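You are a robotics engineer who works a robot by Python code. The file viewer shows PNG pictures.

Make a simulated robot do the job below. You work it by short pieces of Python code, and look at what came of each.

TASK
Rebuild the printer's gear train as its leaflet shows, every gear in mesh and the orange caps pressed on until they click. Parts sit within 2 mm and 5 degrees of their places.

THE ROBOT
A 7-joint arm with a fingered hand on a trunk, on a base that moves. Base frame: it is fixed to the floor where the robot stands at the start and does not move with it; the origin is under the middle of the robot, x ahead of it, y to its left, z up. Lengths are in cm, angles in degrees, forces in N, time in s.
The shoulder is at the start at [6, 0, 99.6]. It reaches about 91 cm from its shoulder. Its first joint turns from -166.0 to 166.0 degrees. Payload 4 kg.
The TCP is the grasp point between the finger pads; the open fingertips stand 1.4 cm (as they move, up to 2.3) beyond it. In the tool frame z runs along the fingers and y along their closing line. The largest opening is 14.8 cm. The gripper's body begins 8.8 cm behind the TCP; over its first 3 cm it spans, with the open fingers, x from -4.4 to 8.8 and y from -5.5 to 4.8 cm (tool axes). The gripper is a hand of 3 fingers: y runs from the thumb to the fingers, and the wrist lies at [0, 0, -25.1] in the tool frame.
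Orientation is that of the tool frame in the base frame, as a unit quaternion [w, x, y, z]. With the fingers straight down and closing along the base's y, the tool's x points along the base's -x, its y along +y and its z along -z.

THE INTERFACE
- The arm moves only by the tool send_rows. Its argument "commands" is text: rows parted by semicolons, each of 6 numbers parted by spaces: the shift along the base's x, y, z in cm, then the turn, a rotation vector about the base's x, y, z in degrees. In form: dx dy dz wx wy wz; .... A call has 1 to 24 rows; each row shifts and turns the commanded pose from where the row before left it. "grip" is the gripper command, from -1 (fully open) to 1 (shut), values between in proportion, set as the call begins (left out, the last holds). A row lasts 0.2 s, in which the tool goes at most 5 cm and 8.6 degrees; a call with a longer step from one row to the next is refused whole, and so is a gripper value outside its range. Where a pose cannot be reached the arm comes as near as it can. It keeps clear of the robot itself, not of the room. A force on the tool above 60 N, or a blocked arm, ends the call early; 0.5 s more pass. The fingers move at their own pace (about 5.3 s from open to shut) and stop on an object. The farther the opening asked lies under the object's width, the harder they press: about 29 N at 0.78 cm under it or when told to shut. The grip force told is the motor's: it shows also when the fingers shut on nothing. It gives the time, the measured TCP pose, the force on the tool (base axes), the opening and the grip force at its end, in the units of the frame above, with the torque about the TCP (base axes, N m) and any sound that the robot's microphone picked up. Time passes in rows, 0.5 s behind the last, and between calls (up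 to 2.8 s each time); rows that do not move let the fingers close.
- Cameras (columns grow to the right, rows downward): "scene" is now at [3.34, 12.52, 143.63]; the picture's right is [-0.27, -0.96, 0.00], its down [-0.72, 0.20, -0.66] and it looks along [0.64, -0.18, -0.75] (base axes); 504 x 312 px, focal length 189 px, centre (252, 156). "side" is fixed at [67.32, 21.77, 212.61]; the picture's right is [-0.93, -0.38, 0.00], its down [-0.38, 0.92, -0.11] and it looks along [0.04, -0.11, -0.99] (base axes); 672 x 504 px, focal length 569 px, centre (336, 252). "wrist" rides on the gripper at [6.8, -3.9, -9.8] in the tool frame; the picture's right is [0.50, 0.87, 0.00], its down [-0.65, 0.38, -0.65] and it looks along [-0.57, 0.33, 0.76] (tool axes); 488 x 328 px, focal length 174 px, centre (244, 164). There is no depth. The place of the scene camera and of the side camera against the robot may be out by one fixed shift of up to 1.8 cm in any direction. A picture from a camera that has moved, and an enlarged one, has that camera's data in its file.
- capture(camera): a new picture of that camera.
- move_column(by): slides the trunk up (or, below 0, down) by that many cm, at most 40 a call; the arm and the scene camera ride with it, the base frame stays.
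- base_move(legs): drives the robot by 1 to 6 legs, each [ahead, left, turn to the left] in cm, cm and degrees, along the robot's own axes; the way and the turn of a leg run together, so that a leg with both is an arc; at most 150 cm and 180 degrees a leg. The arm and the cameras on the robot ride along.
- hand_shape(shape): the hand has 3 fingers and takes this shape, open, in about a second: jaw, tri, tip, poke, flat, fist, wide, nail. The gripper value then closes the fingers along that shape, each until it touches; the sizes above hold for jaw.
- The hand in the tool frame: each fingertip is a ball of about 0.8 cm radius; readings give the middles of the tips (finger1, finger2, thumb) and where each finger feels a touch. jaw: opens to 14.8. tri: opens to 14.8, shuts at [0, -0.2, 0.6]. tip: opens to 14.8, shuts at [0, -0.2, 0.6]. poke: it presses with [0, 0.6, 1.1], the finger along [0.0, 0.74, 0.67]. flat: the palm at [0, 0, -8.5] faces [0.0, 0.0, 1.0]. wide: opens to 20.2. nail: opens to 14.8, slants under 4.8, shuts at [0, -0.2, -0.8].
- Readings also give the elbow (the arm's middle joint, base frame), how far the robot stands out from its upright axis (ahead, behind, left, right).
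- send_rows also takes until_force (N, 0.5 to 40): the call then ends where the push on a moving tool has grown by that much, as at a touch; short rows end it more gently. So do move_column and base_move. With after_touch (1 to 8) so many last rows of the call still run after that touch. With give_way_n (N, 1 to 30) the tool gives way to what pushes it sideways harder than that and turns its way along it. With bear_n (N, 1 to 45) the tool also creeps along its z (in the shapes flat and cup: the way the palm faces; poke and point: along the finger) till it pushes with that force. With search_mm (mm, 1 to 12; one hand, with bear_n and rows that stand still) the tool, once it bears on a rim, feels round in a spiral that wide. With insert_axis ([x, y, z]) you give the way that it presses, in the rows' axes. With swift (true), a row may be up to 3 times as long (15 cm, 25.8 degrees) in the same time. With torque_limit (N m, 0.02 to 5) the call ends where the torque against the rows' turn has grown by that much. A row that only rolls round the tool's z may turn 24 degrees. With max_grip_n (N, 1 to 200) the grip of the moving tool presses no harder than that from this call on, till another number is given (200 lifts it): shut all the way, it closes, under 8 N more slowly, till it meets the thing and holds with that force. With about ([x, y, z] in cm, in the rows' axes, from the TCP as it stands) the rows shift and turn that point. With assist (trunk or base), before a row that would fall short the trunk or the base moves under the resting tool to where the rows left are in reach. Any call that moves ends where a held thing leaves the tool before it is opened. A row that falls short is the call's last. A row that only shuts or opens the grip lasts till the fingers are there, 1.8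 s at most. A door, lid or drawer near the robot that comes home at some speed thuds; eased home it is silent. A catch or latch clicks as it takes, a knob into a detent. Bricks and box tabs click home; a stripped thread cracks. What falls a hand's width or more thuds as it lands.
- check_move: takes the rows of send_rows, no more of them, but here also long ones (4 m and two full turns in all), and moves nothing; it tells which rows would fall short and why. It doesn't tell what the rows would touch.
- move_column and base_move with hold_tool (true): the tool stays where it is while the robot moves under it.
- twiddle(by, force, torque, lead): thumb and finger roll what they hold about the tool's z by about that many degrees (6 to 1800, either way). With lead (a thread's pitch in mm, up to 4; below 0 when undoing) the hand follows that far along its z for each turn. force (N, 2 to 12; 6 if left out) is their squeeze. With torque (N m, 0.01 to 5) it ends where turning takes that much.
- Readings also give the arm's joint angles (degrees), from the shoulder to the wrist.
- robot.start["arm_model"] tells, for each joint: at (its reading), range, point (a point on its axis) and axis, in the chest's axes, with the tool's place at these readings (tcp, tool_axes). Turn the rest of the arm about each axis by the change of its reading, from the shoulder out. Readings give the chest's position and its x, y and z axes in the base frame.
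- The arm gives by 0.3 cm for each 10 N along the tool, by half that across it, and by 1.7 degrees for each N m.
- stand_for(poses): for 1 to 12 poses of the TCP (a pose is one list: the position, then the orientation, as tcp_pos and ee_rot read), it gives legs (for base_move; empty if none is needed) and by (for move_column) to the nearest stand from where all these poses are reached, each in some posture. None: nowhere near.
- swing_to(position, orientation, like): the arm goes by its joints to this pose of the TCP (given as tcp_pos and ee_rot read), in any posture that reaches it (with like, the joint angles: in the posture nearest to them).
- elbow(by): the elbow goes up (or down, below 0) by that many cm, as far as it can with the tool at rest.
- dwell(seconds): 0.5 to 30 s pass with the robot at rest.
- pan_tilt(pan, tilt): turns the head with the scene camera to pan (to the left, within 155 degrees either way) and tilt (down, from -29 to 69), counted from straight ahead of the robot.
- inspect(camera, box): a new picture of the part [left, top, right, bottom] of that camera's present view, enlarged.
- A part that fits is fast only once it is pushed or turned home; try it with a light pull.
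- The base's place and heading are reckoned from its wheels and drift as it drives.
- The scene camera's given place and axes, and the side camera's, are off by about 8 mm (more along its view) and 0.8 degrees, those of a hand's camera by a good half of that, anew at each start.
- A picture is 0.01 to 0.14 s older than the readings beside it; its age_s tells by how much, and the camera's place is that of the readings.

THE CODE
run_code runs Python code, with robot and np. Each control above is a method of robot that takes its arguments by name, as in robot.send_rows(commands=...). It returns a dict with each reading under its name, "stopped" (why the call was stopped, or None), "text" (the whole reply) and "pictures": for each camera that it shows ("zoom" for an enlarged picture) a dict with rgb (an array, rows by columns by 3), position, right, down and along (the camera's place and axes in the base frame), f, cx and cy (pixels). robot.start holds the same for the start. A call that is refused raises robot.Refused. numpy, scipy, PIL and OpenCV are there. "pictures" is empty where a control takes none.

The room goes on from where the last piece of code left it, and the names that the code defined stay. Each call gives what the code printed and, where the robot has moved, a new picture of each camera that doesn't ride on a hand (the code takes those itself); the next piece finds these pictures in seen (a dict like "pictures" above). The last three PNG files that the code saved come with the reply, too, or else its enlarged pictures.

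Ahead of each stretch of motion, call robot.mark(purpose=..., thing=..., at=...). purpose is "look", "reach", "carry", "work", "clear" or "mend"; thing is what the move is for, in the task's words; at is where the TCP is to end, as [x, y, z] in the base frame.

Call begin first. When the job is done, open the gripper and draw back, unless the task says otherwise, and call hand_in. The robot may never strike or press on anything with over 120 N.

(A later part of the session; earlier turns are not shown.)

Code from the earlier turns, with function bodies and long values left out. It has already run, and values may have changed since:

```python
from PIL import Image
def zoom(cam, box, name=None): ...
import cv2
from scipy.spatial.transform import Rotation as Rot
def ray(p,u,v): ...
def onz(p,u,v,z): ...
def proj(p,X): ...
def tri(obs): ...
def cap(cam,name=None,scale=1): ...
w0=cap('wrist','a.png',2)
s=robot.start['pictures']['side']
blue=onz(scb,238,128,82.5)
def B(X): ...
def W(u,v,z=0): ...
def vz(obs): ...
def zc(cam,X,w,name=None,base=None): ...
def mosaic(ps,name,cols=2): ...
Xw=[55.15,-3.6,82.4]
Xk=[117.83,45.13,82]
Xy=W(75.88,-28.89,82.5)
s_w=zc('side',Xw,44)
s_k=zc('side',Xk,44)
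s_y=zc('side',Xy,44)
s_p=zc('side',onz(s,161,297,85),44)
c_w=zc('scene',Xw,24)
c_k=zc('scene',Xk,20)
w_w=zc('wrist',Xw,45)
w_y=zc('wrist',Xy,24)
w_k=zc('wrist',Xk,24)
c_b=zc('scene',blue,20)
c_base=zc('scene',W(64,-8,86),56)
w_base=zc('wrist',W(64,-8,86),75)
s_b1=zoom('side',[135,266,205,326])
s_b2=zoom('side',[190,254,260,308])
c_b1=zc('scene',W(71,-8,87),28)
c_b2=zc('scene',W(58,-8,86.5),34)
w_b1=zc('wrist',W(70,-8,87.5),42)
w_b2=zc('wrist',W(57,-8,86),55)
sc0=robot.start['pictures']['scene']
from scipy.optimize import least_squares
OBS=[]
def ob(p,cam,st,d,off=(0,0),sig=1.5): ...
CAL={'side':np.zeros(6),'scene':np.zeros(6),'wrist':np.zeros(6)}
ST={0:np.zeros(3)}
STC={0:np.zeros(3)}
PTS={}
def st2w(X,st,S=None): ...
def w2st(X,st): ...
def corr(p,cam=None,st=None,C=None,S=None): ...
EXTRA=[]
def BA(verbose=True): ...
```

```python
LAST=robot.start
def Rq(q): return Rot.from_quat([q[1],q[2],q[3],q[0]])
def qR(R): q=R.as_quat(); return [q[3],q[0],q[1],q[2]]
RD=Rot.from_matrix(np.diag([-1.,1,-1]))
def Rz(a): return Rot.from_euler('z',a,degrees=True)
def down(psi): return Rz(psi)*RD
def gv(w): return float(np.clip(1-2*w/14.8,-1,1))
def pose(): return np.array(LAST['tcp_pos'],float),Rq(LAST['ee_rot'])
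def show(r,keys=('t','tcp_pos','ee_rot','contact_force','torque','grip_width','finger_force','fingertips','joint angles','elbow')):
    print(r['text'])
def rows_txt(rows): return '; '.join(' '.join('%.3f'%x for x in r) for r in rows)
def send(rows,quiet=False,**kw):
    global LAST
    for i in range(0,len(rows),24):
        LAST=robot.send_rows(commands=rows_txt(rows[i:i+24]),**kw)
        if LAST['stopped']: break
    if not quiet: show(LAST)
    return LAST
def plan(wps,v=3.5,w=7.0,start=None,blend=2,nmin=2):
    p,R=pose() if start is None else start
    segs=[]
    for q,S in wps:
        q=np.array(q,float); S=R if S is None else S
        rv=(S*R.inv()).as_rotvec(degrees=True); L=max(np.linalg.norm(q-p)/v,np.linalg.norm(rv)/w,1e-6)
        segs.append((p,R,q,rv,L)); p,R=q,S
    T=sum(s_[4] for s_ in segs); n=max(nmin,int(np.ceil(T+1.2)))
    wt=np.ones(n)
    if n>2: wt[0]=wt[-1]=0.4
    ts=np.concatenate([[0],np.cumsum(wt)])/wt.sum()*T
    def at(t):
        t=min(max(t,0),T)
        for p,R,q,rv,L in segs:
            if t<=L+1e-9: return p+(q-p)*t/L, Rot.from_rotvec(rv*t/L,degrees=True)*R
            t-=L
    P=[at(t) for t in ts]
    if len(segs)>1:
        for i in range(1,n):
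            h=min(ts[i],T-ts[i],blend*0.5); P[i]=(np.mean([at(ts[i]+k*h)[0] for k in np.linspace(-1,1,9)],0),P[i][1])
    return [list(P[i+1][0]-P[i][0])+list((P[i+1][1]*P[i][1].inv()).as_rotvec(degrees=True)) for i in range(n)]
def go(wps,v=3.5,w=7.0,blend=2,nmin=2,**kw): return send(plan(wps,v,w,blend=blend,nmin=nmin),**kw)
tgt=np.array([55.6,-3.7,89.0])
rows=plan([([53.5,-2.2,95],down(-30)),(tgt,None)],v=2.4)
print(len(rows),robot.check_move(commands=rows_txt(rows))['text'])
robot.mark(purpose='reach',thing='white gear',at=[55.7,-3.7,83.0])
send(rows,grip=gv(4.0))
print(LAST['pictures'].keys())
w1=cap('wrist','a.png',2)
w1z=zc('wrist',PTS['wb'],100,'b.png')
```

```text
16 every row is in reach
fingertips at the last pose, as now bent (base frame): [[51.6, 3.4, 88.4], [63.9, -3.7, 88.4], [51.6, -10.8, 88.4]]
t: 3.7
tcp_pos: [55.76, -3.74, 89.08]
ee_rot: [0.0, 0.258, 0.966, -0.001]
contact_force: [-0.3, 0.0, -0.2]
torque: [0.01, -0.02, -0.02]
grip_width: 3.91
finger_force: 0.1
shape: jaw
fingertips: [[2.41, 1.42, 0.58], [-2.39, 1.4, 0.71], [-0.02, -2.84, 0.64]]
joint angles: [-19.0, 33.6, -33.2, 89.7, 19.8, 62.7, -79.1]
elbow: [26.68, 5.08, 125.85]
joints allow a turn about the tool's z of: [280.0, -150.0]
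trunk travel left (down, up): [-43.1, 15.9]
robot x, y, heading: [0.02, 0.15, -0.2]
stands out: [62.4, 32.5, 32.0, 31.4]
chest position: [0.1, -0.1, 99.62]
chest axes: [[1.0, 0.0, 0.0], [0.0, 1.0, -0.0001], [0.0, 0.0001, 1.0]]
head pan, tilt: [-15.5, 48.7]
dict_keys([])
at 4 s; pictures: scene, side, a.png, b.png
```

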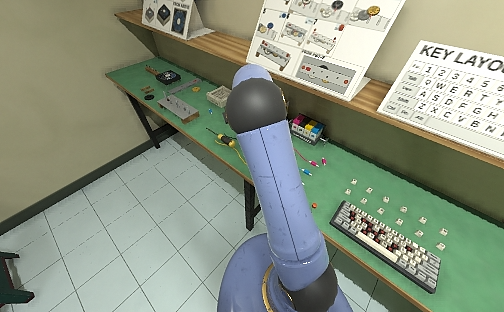

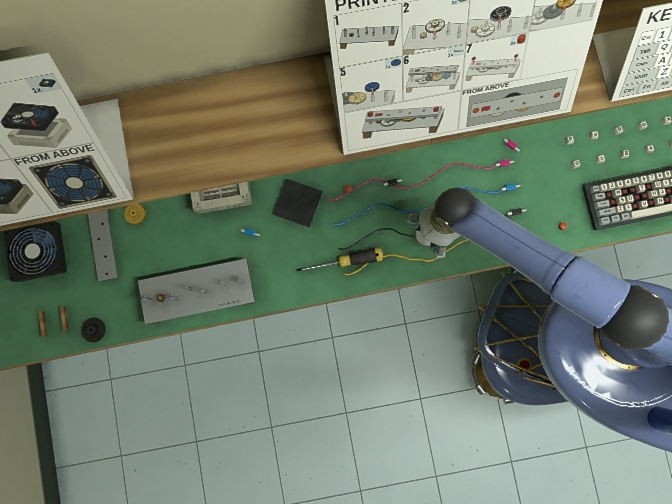

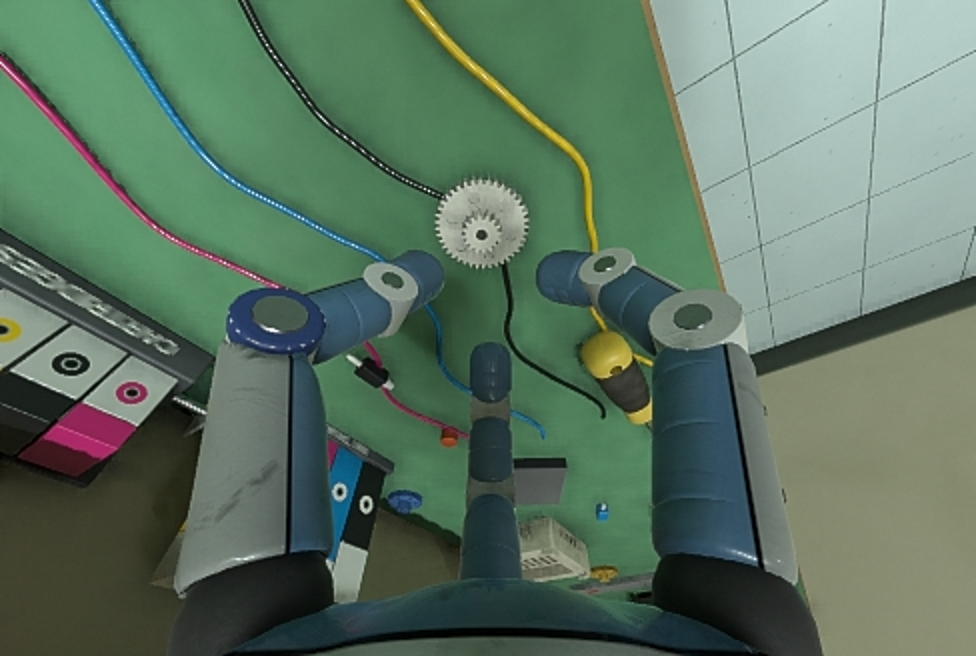

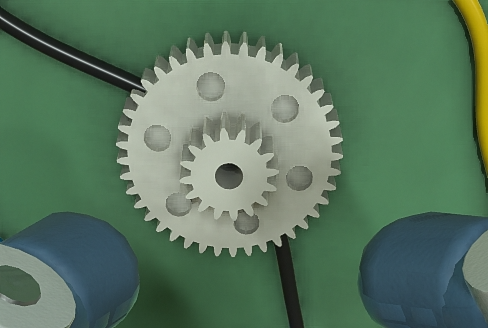

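```python
ob(w1z,'wrist',0,dict(wb=(229,176.5),wd3=(158,137.5),wd4=(211,86.5),wd5=(285,108.5),wd6=(300,178)))
w1b=zoom('wrist',[160,205,265,275]); w1h=zoom('wrist',[250,240,340,300]); w1s=zoom('wrist',[150,150,310,257]); w1c=zoom('wrist',[205,205,245,232])
mosaic([w1b,w1h,w1s,w1c],'a.png')
l1=zoom('scene',[245,0,410,102]); l2=zoom('scene',[320,0,404,52]); c1p=zc('scene',W(80,-27,81),50); c1q=zc('scene',W(60,-32,82),60)
mosaic([l1,l2,c1p,c1q],'b.png')
BA()
for n,X in PTS.items(): print(n,X,B(X))
```

```text
rms 0.33791290134932966 {'side': array([-0.47,  0.11, -0.43,  0.32, -0.25,  0.24]), 'scene': array([ 0.16,  0.66, -0.68,  0.32,  0.31, -0.36]), 'wrist': array([-0.17, -0.16, -0.23, -0.04,  0.01,  0.06])} {0: array([0., 0., 0.])}
c1 [113.65  30.85  83.42] [ 78.29 -14.34  83.42]
c2 [108.07  39.21  83.42] [78.3  -4.29 83.42]
c3 [87.14 25.31 83.42] [53.18 -4.19 83.42]
c4 [92.68 16.95 83.42] [ 53.13 -14.22  83.42]
kb [119.67  45.38  81.33] [91.38 -5.61 81.33]
m [106.92  32.44  84.67] [73.58 -9.28 84.67]
p0 [109.06  33.9   88.32] [76.18 -9.25 88.32]
p1 [103.71  31.22  88.01] [70.24 -8.5  88.01]
p2 [101.68  27.99  88.01] [ 66.75 -10.05  88.01]
p3 [98.1  27.29 88.  ] [63.39 -8.64 88.  ]
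p4 [94.94 24.05 87.97] [58.96 -9.58 87.97]
p5 [91.34 22.03 88.26] [54.85 -9.26 88.26]
wb [56.1  -4.24 81.48] [ 10.94 -11.47  81.48]
wd3 [55.6  -5.87 80.59] [  9.62 -12.54  80.59]
wd4 [54.43 -4.63 80.6 ] [  9.35 -10.87  80.6 ]
wd5 [54.92 -3.   80.59] [10.66 -9.79 80.59]
wd6 [56.59 -2.6  80.58] [ 12.26 -10.38  80.58]
yb [122.04  16.83  81.35] [ 77.46 -30.66  81.35]
at 4 s; pictures: a.png, b.png
```

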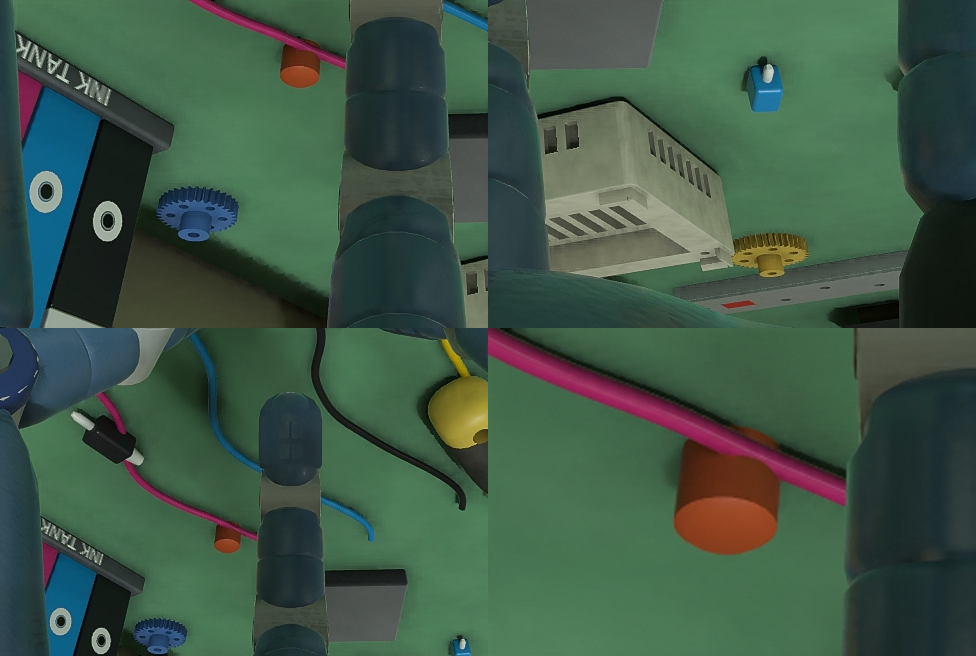

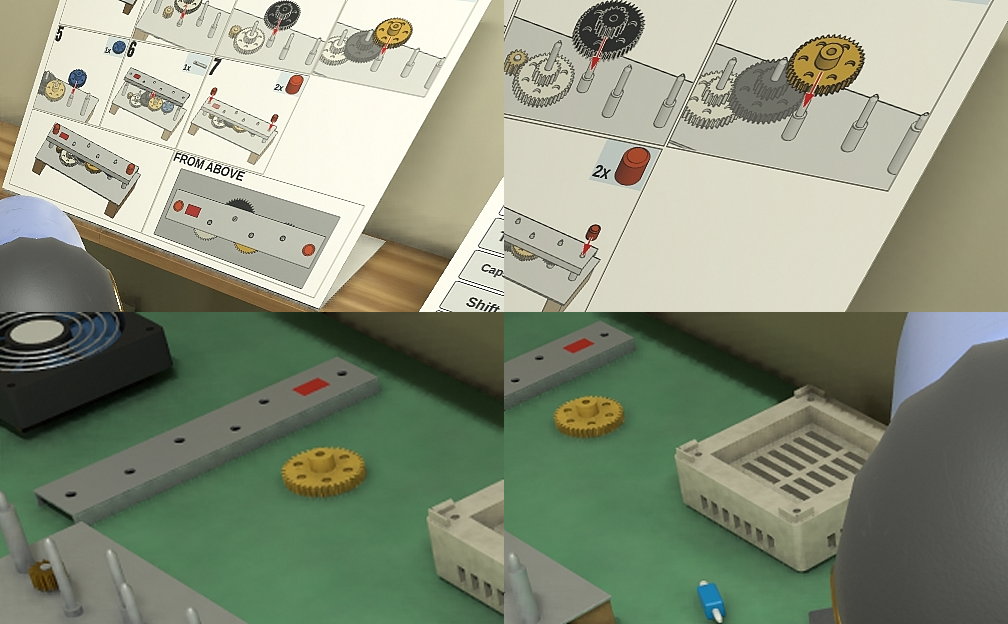

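```python
ob(w1b,'wrist',0,dict(bb=(194,235.5))); ob(c_b,'scene',0,dict(bb=(750,807)),(504,656))
ob(w1h,'wrist',0,dict(yb=(771,272)),(488,0))
ob(w1c,'wrist',0,dict(cap2=(725.5,524)),(488,328),sig=2.5)
s_c2=zc('side',W(26,-25.3,81),44); s_c1=zc('side',[27,-17.5,81.5],44); c_c1=zc('scene',[27,-17.8,81.2],24)
mosaic([s_c2,s_c1,c_c1],'a.png')
EXTRA.append(lambda C,S,P: np.array([P[k][2]-P['wb'][2] for k in ('kb',)])/0.03)
BA()
for n in ('wb','kb','yb','bb','c1'): print(n,PTS[n],B(PTS[n]))
def tips(r=None):
    r=LAST if r is None else r
    return np.array(r['tcp_pos'])+Rq(r['ee_rot']).apply(np.array(r['fingertips']))
def draw(p,pts=(),balls=(),circles=(),lines=(),scale=2):
    q=corr(p); im=cv2.resize(np.ascontiguousarray(p['rgb']),None,fx=scale,fy=scale,interpolation=cv2.INTER_CUBIC)
    def px(X): return np.round((proj(q,X)*scale-0.5)*16).astype(np.int32)
    for X in pts: cv2.circle(im,tuple(int(a) for a in px(X)),32,(255,0,0),-1,cv2.LINE_AA,4)
    th=np.linspace(0,2*np.pi,90)
    for X,r in balls:
        d=X-q['position'];L=np.linalg.norm(d);d/=L;a=np.cross(d,[0.3,0.2,1]);a/=np.linalg.norm(a);b=np.cross(d,a)
        cv2.polylines(im,[px(X+r/np.sqrt(1-(r/L)**2)*(np.outer(np.cos(th),a)+np.outer(np.sin(th),b)))],True,(255,255,0),1,cv2.LINE_AA,4)
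    for X,r in circles: cv2.polylines(im,[px(np.array(X)+r*np.stack([np.cos(th),np.sin(th),0*th],1))],True,(255,0,255),1,cv2.LINE_AA,4)
    for l in lines: cv2.polylines(im,[px(np.array(l))],False,(0,255,255),1,cv2.LINE_AA,4)
    return im
wf=zoom('wrist',[164,100,324,208]); wf['cam']='wrist';wf['st']=0
Image.fromarray(draw(wf,balls=[(X,0.8) for X in tips()])).save('b.png')
q=corr(w1b); print('wall foot',B(onz(q,250,280,80)),B(onz(q,160,237,80)),'tank corner',B(onz(q,174,124,80)))
print(B(onz(corr(c1p,'scene',0),420,373-312,80)))
```

```text
rms 0.3454883441718631 {'side': array([-0.36,  0.13, -0.28,  0.32, -0.31,  0.23]), 'scene': array([ 0.2 ,  0.65, -0.64,  0.32,  0.26, -0.3 ]), 'wrist': array([-0.15, -0.14, -0.23, -0.07,  0.01,  0.09])} {0: array([0., 0., 0.])}
wb [56.14 -4.22 81.44] [ 10.99 -11.48  81.44]
kb [119.61  45.37  81.44] [91.32 -5.59 81.44]
yb [122.    16.85  81.42] [ 77.44 -30.62  81.42]
bb [ 91.91 -14.1   81.57] [ 35.21 -39.59  81.57]
c1 [113.61  30.85  83.49] [ 78.26 -14.32  83.49]
wall foot [ 44.96 -44.28  80.  ] [ 37.12 -44.32  80.  ] tank corner [ 28.17 -34.68  80.  ]
[ 83.5  -43.63  80.  ]
at 4 s; pictures: a.png, b.png
```

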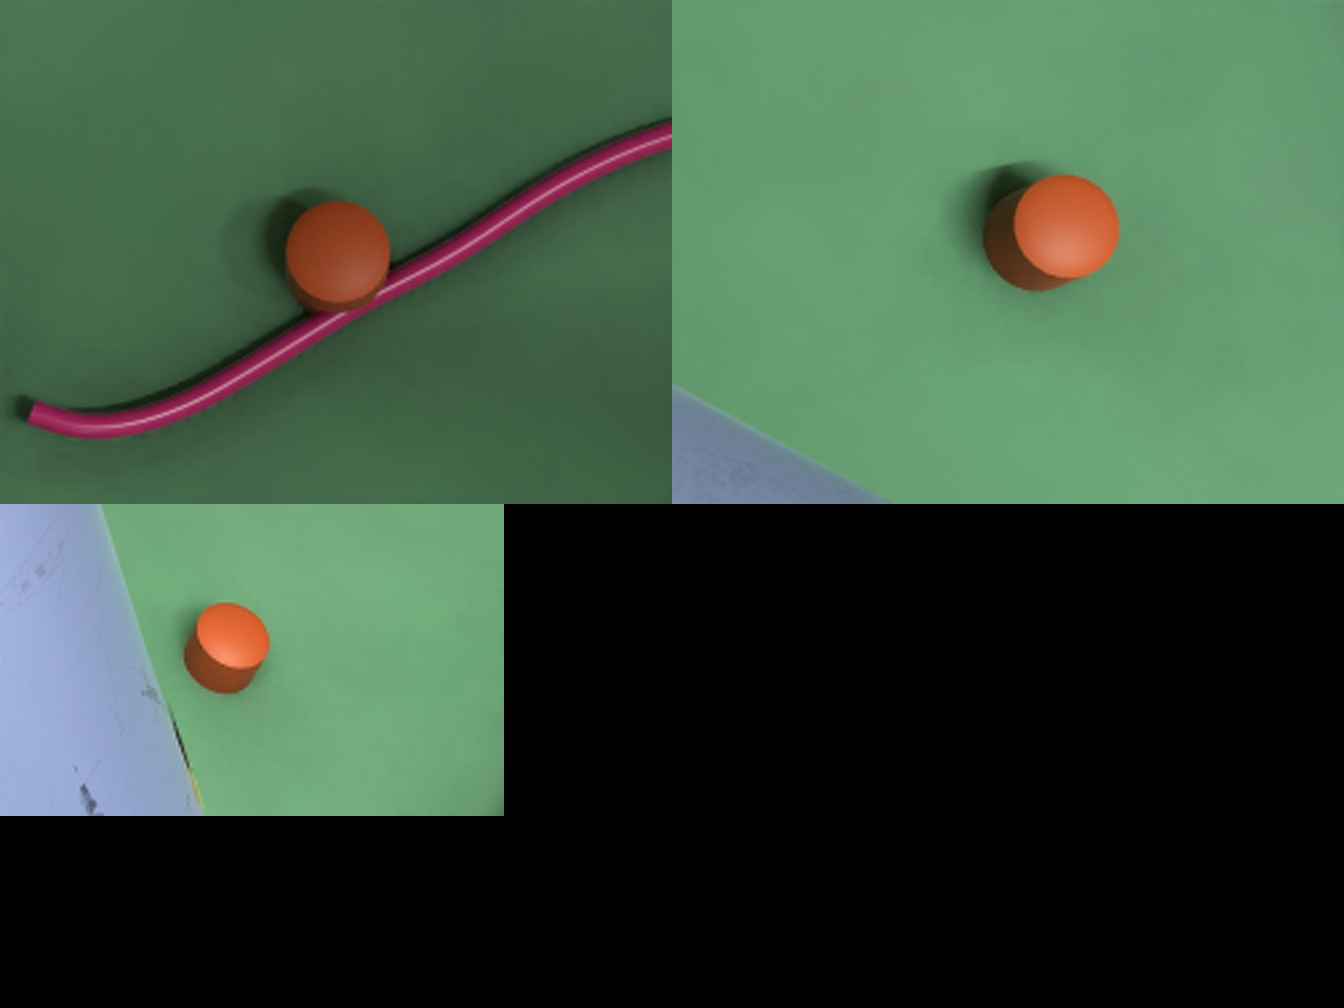

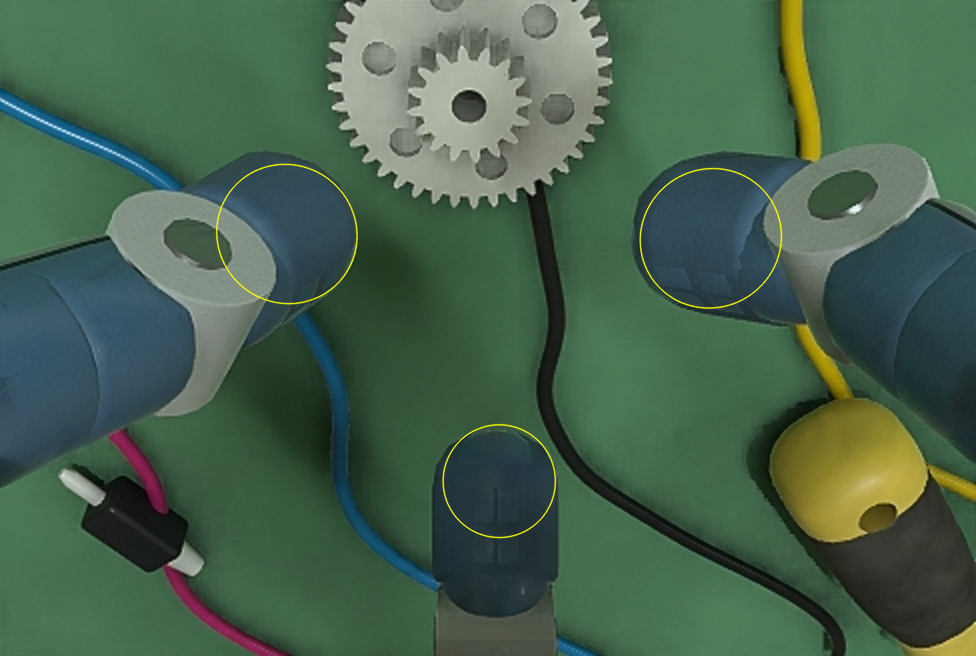

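```python
ob(s_c2,'side',0,dict(cap2=(338,251.5))); ob(s_c1,'side',0,dict(cap1=(1067,226)),(672,0)); ob(c_c1,'scene',0,dict(cap1=(233,635.5)),(0,504))
go([([56.13,-4.22,83.0],down(-30))],v=1.8,grip=gv(3.1))
def wz(box=(174,105,314,199),st=0):
    p=zoom('wrist',list(box)); p['cam']='wrist';p['st']=st;p['r']=LAST; return p
w2=wz()
X=PTS['wb']
Image.fromarray(draw(w2,balls=[(t,0.8) for t in tips()],circles=[(X,0.31),(X,1.08),(X-[0,0,.9],2.52)])).save('a.png')
```

```text
t: 5.2
tcp_pos: [56.18, -4.11, 83.0]
ee_rot: [0.0, 0.258, 0.966, -0.001]
contact_force: [-1.0, 1.0, 0.1]
torque: [0.03, -0.01, -0.01]
grip_width: 3.11
finger_force: 0.0
shape: jaw
fingertips: [[2.06, 1.19, 0.6], [-1.99, 1.14, 0.58], [0.0, -2.35, 0.58]]
joint angles: [-16.3, 38.8, -30.1, 92.4, 22.4, 55.0, -81.4]
elbow: [28.84, 4.87, 123.75]
joints allow a turn about the tool's z of: [280.0, -150.0]
trunk travel left (down, up): [-43.1, 15.9]
robot x, y, heading: [0.02, 0.15, -0.2]
stands out: [62.5, 32.5, 32.0, 31.4]
chest position: [0.1, -0.1, 99.62]
chest axes: [[1.0, 0.0, 0.0], [0.0, 1.0, -0.0001], [0.0, 0.0001, 1.0]]
head pan, tilt: [-15.5, 48.7]
at 5 s; pictures: scene, side, a.png
```

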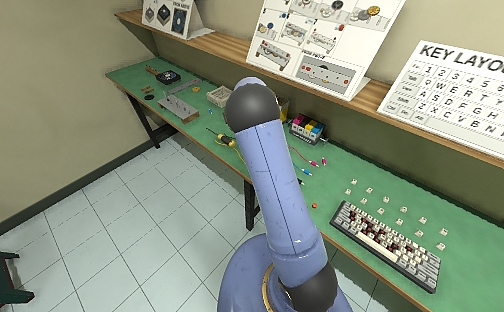

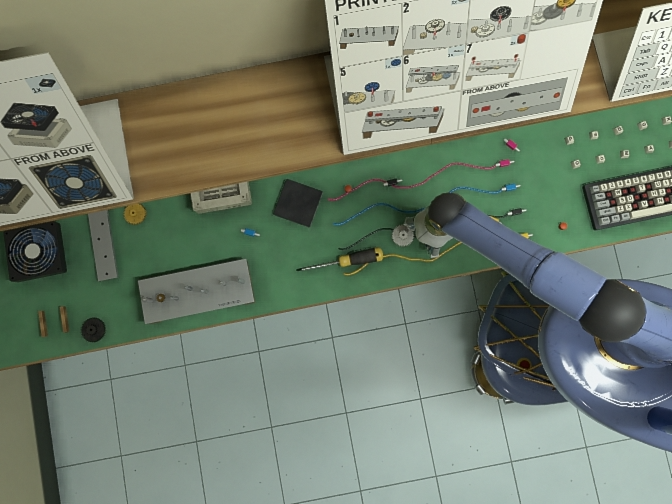

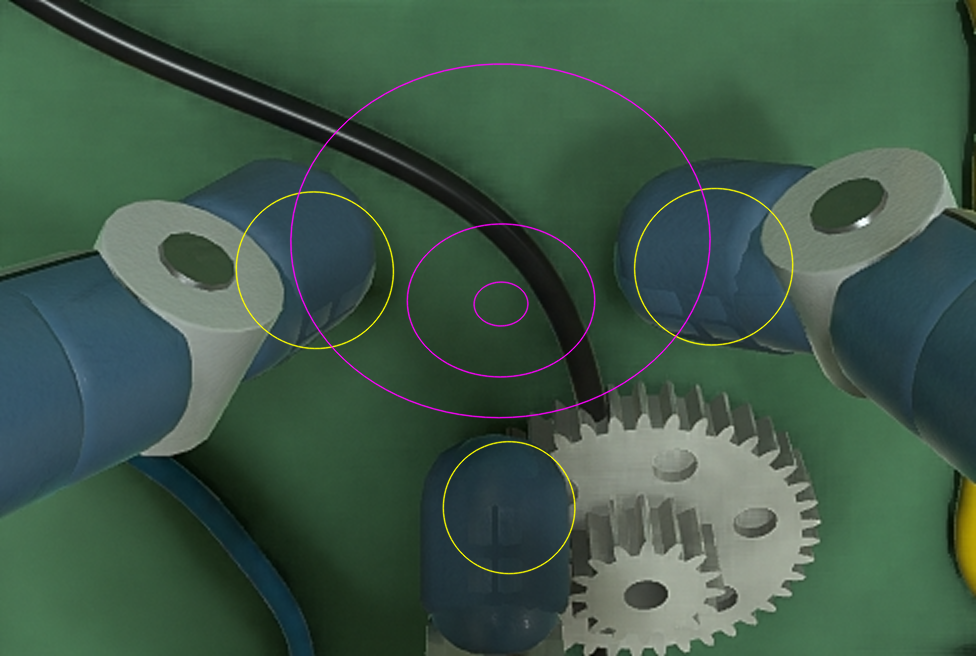

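```python
r=robot.capture(camera='wrist'); print(r['text']); print(r.keys())
print(w2['position'], r['pictures']['wrist']['position'])
w3=wz((200,140,340,234))
s_w2=zoom('side',[375,212,439,260])
Image.fromarray(cv2.resize(r['pictures']['wrist']['rgb'],None,fx=2,fy=2)).save('a.png')
mosaic([w3,s_w2],'b.png')
```

```text
taken
dict_keys(['stopped', 'text', 'taken', 'pictures'])
[48.21 -4.23 92.74] [48.21 -4.23 92.74]
at 5 s; pictures: a.png, b.png
```

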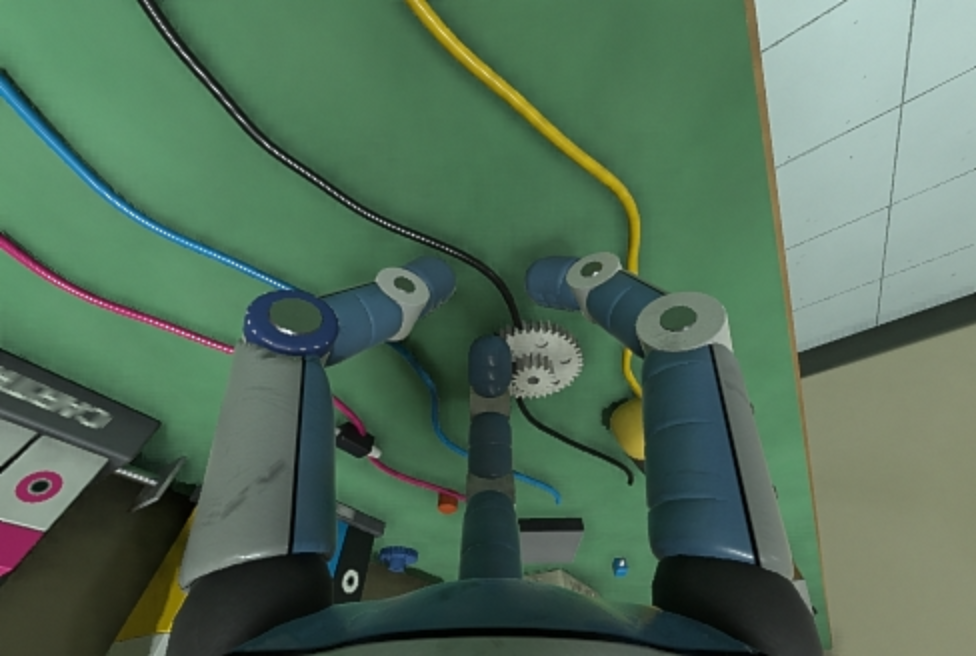

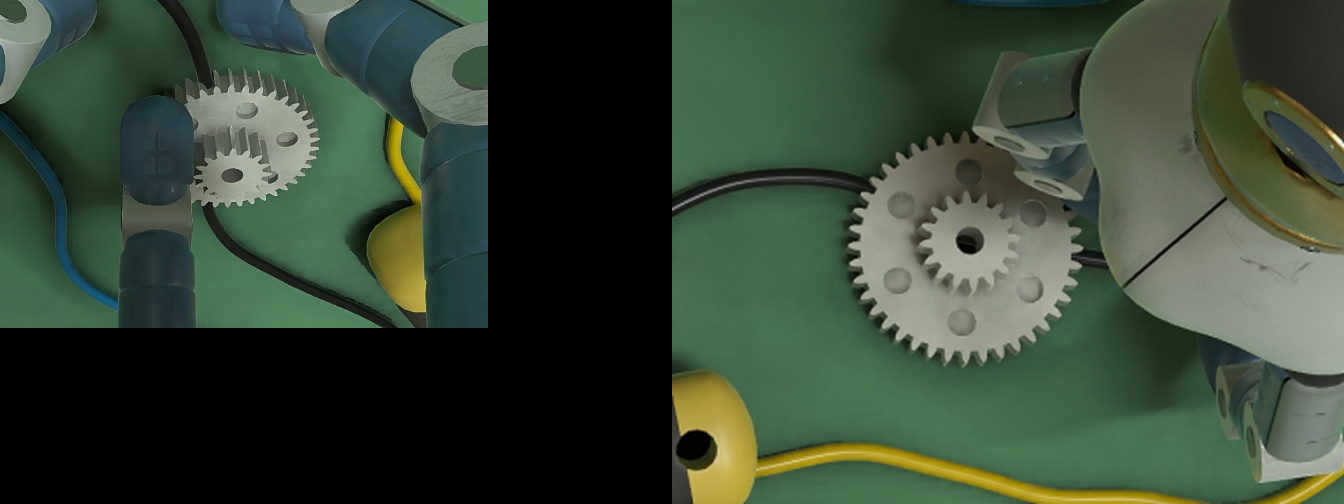

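```python
ob(w3,'wrist',0,dict(wb2=(232,175.5),we1=(247,110.5),we2=(287,139))); ob(s_w2,'side',0,dict(wb2=(970,240.5),we1=(1029,289),we2=(961.5,321.5)),(672,0))
w3b=wz((180,235,250,290)); mosaic([draw(w3b,pts=[PTS['bb']])],'a.png',1)
BA()
for n in ('wb','wb2','we1','we2','cap1','cap2','bb'): print(n,PTS[n],B(PTS[n]))
for p,t in ((w0,robot.start['tcp_pos']),(w1,[55.76,-3.74,89.08]),(w2,[56.18,-4.11,83.0])):
    print(p['position']-np.array(t),[list(np.round(p[k],4)) for k in ('right','down','along')])
```

```text
rms 0.33313557669379945 {'side': array([-0.45,  0.13, -0.41,  0.32, -0.31,  0.24]), 'scene': array([ 0.16,  0.68, -0.64,  0.34,  0.26, -0.3 ]), 'wrist': array([-0.11, -0.13, -0.19, -0.08, -0.01,  0.07])} {0: array([0., 0., 0.])}
wb [56.2  -4.19 81.39] [ 11.06 -11.49  81.39]
wb2 [61.32 -2.06 81.37] [ 16.5  -12.56  81.37]
we1 [59.65 -1.69 80.43] [ 15.32 -11.33  80.43]
we2 [60.78 -0.43 80.46] [ 16.96 -10.91  80.46]
cap1 [ 27.24 -18.23  81.02] [-20.81  -7.04  81.02]
cap2 [77.45 -7.54 81.06] [ 26.85 -26.1   81.06]
bb [ 91.97 -14.07  81.55] [ 35.28 -39.61  81.55]
[-6.74 -3.88  9.89] [[np.float64(-0.4994), np.float64(0.8664), np.float64(-0.0009)], [np.float64(0.6549), np.float64(0.3782), np.float64(0.6543)], [np.float64(0.5673), np.float64(0.3262), np.float64(-0.7562)]]
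[-7.81  0.01  9.74] [[np.float64(-0.0021), np.float64(1.0), np.float64(-0.0021)], [np.float64(0.7575), np.float64(0.003), np.float64(0.6529)], [np.float64(0.6529), np.float64(-0.0002), np.float64(-0.7575)]]
[-7.97 -0.12  9.74] [[np.float64(-0.0009), np.float64(1.0), np.float64(-0.0001)], [np.float64(0.7578), np.float64(0.0008), np.float64(0.6526)], [np.float64(0.6526), np.float64(0.0005), np.float64(-0.7578)]]
at 5 s; pictures: a.png
```

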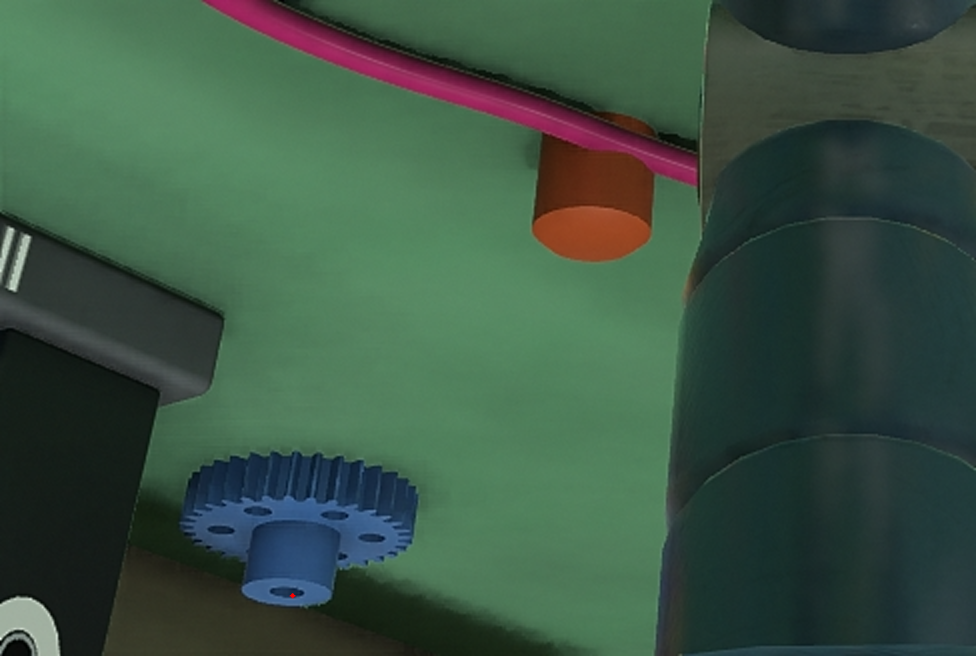

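```python
ob(w3b,'wrist',0,dict(bb=(287/2,592/2)))
sa,ca=0.6530,0.7573
er=np.array([np.cos(np.radians(-30)),np.sin(np.radians(-30)),0]);ez=np.array([0,0,1.])
MCT=np.array([[0.5,0.866,0],-ca*er-sa*ez,-sa*er+ca*ez]).T; TCT=7.85*er-9.8*ez
def toolof(p):
    M=np.array([p['right'],p['down'],p['along']]).T; R=Rot.from_matrix(M@MCT.T); return np.array(p['position'])-R.apply(TCT),R
def t2w(p,x): t,R=toolof(p); return st2w(t+R.apply(np.array(x,float)),p['st'])
def w2t(p,X): t,R=toolof(p); return R.inv().apply(w2st(X,p['st'])-t)
def ptips(p): return [(t2w(p,x),0.8) for x in p['r']['fingertips']]
robot.mark(purpose='reach',thing='white gear',at=[61.3,-2.06,81.95])
go([([57,-3.9,84.2],down(-30)),([61.0,-2.2,84.2],None),([61.32,-2.06,83.0],None)],v=1.8,blend=1)
w4=wz(); X=PTS['wb2']; print(toolof(w4)[0])
mosaic([draw(w4,balls=ptips(w4),circles=[(X,0.31),(X,1.08),(X-[0,0,.9],2.52)])],'a.png',1)
```

```text
t: 6.8
tcp_pos: [61.22, -2.18, 82.83]
ee_rot: [-0.002, 0.259, 0.966, 0.003]
contact_force: [0.0, 0.3, 0.3]
torque: [-0.02, 0.0, -0.05]
grip_width: 3.13
finger_force: 0.0
shape: jaw
fingertips: [[2.06, 1.19, 0.6], [-1.99, 1.14, 0.58], [0.0, -2.35, 0.58]]
joint angles: [-15.6, 46.7, -29.9, 77.9, 24.7, 61.9, -78.1]
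elbow: [32.09, 5.3, 120.17]
joints allow a turn about the tool's z of: [270.0, -140.0]
trunk travel left (down, up): [-43.1, 15.9]
robot x, y, heading: [0.02, 0.15, -0.2]
stands out: [67.7, 32.5, 32.0, 31.4]
chest position: [0.11, -0.1, 99.6]
chest axes: [[1.0, 0.0, -0.0002], [0.0, 1.0, -0.0001], [0.0002, 0.0001, 1.0]]
head pan, tilt: [-15.5, 48.7]
[61.24 -2.21 82.76]
at 7 s; pictures: scene, side, a.png
```

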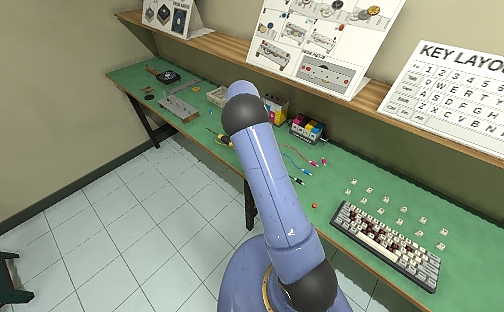

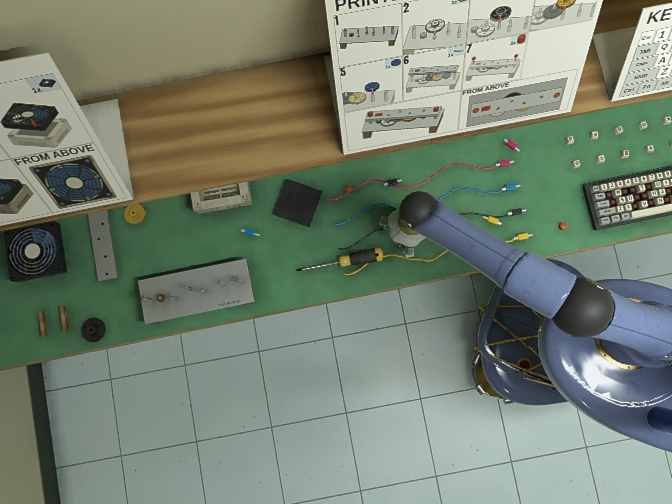

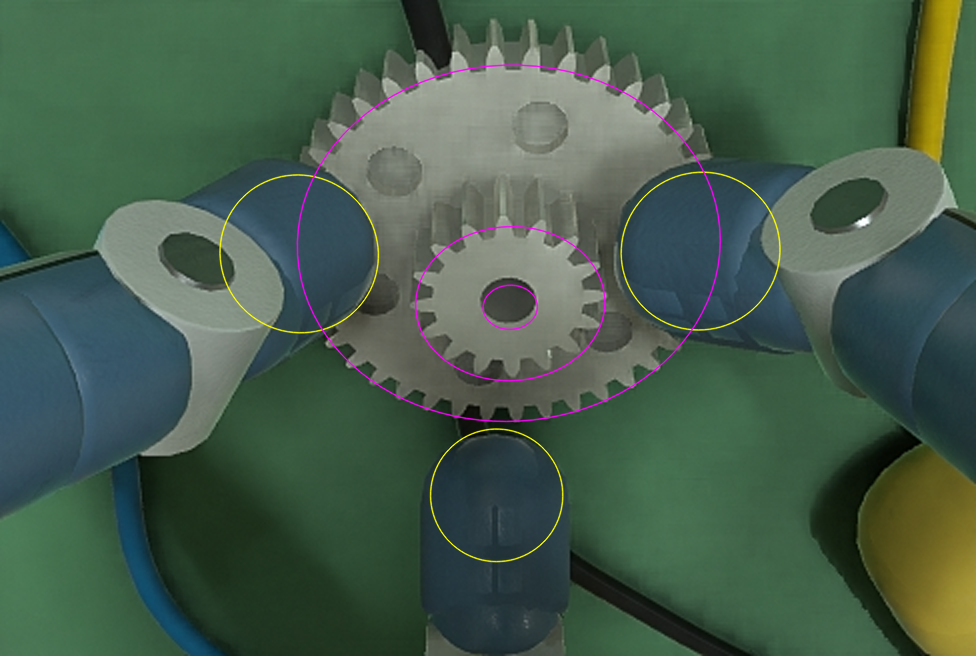

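```python
def show(r):
    skip=('joints allow','trunk travel','stands out','chest','head pan')
    print('\n'.join(l for l in r['text'].split('\n') if not l.startswith(skip)))
ob(w4,'wrist',0,dict(wb2=(508/2,300/2),we1=(540.5/2,126.5/2)),sig=3)
send([[0.06,0.13,-0.4,0,0,0]]+[[0,0,-0.15,0,0,0]]*6,until_force=2.5)
w5=wz(); print(toolof(w5)[0])
mosaic([draw(w5,balls=ptips(w5),circles=[(X,0.31),(X,1.08),(X-[0,0,.9],2.52)])],'a.png',1)
```

```text
t: 8.4
tcp_pos: [61.36, -1.94, 82.19]
ee_rot: [-0.001, 0.259, 0.966, 0.003]
contact_force: [0.2, 0.4, 0.9]
torque: [0.0, 0.03, -0.04]
grip_width: 3.14
finger_force: 0.1
shape: jaw
fingertips: [[2.06, 1.19, 0.6], [-1.99, 1.14, 0.58], [0.05, -2.25, 0.6]]
touch: [-, -, [-0.18, -2.54, 1.42]]
joint angles: [-15.6, 47.3, -29.5, 78.1, 24.8, 61.1, -78.0]
elbow: [32.45, 5.71, 120.22]
robot x, y, heading: [0.02, 0.15, -0.2]
stopped in row 5: the force on the tool changed by as much as was asked; the commanded pose now lies on the row's line, as far along as the tool got
[61.39 -1.99 82.16]
at 8 s; pictures: scene, side, a.png
```

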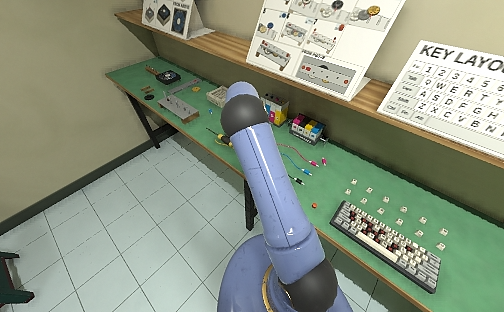

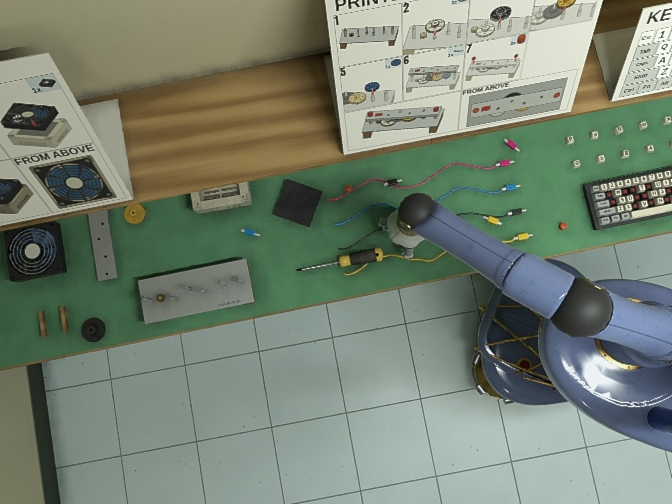

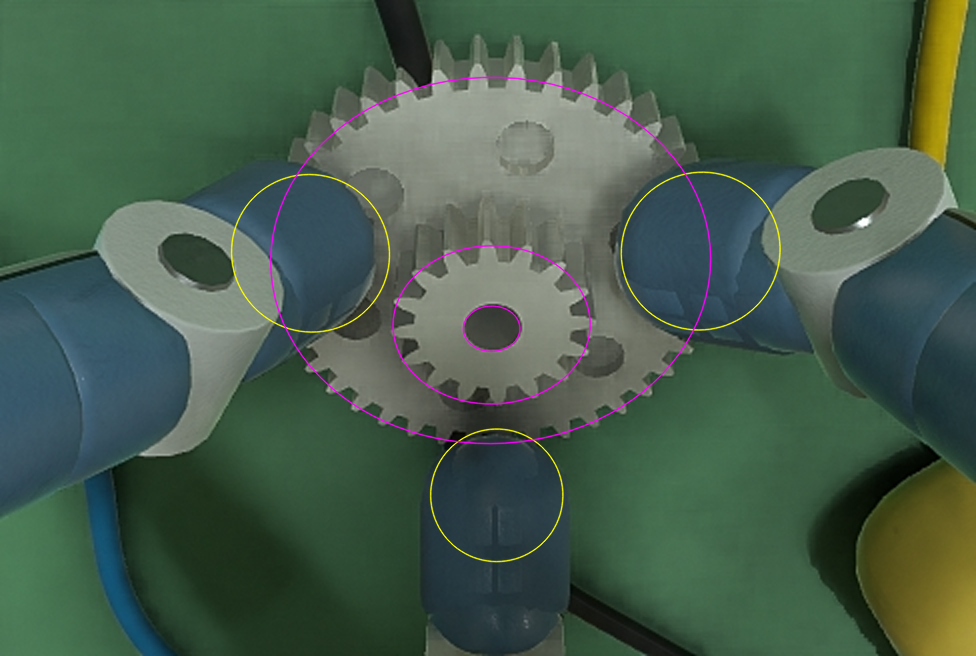

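```python
ob(w5,'wrist',0,dict(wb2=(492/2,327/2),we1=(526/2,147/2)),sig=3)
send([[0,0,0.03,0,0,0],[0]*6,[0]*6],grip=1,max_grip_n=10)
w6=wz(); print(toolof(w6)[0])
mosaic([draw(w6,balls=ptips(w6),circles=[(X,0.31),(X,1.08),(X-[0,0,.9],2.52)])],'a.png',1)
```

```text
t: 10.2
tcp_pos: [61.28, -1.95, 82.45]
ee_rot: [0.0, 0.26, 0.966, 0.003]
contact_force: [0.2, -0.1, 5.0]
mean force: [-0.24, 0.76, 5.19]
torque: [0.04, 0.01, 0.0]
grip_width: 2.22
finger_force: 4.8
shape: jaw
fingertips: [[1.0, 0.63, 0.41], [-1.16, 0.64, 0.32], [-0.02, -1.74, 0.43]]
touch: [[0.57, 0.29, 0.89], [-0.93, 0.4, 0.97], [-0.14, -1.19, 0.75]]
joint angles: [-15.7, 47.1, -29.5, 78.0, 24.8, 61.3, -78.0]
elbow: [32.18, 5.32, 120.29]
robot x, y, heading: [0.02, 0.15, -0.2]
[61.41 -2.03 82.34]
at 10 s; pictures: scene, side, a.png
```

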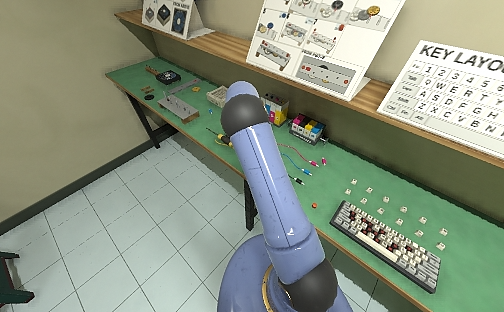

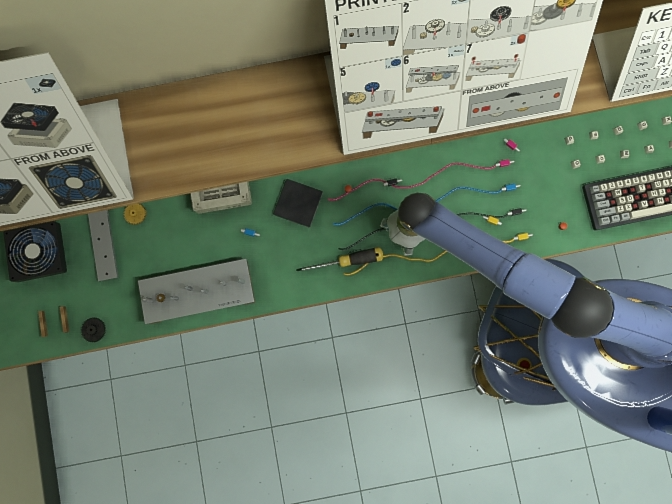

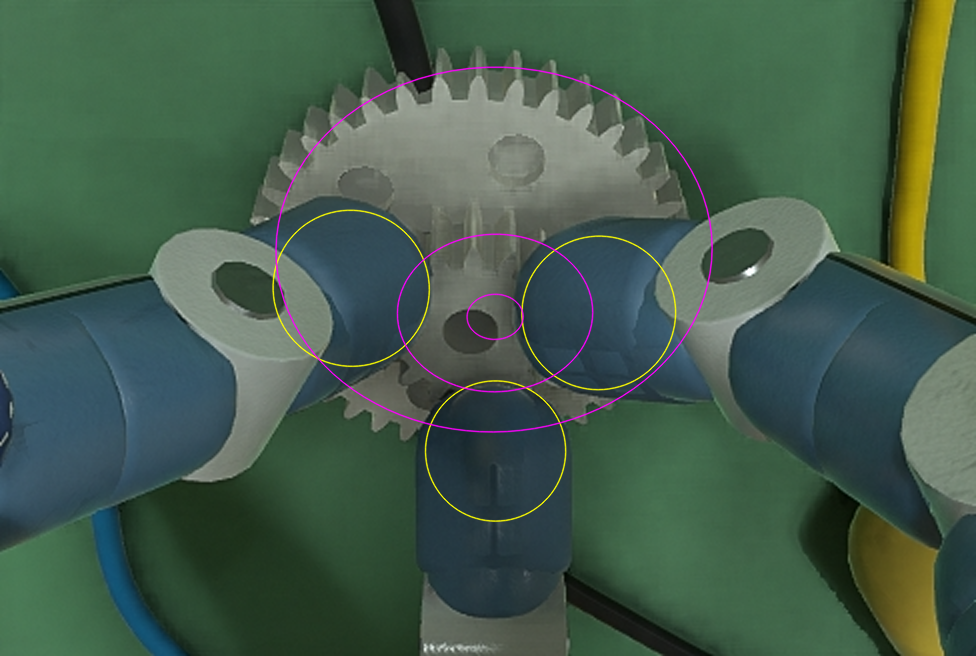

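```python
robot.mark(purpose='mend',thing='white gear',at=[61.3,-2.25,81.0])
send([[0,0,0.1,0,0,0],[0,0,0.5,0,0,0],[0,0,1.5,0,0,0],[0,0,1.5,0,0,0],[0,0,0.6,0,0,0]],grip=gv(4.5),quiet=True)
LAST=robot.hand_shape(shape='nail'); show(LAST)
go([([61.35,-2.25,83.6],down(-30))],nmin=20,grip=gv(3.4),max_grip_n=200)
w7=wz(); print(toolof(w7)[0])
mosaic([draw(w7,balls=ptips(w7),circles=[(X,0.31),(X,1.08),(X-[0,0,.9],2.52)])],'a.png',1)
cap('wrist','b.png',2)
```

```text
t: 12.5
tcp_pos: [61.39, -2.06, 86.44]
ee_rot: [-0.001, 0.258, 0.966, 0.003]
contact_force: [-0.2, 0.5, 0.3]
torque: [0.02, -0.01, -0.01]
grip_width: 13.78
finger_force: 0.1
shape: nail
fingertips: [[6.9, 3.96, 0.58], [-7.05, 3.97, 0.64], [-0.02, -8.13, 0.58]]
joint angles: [-15.7, 44.1, -30.1, 75.7, 22.9, 66.1, -76.6]
elbow: [31.38, 5.3, 121.54]
robot x, y, heading: [0.02, 0.15, -0.2]
t: 19.1
tcp_pos: [61.26, -2.13, 83.62]
ee_rot: [0.0, 0.263, 0.965, -0.001]
contact_force: [0.7, 0.0, 0.1]
torque: [0.02, -0.01, 0.0]
grip_width: 3.34
finger_force: 0.0
shape: nail
fingertips: [[2.06, 1.17, -0.78], [-2.14, 1.32, -0.82], [-0.04, -2.49, -0.8]]
joint angles: [-15.5, 46.0, -29.3, 77.4, 23.2, 62.6, -76.6]
elbow: [31.92, 5.28, 120.64]
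robot x, y, heading: [0.02, 0.15, -0.2]
[61.3  -2.29 83.57]
at 19 s; pictures: scene, side, a.png, b.png
```

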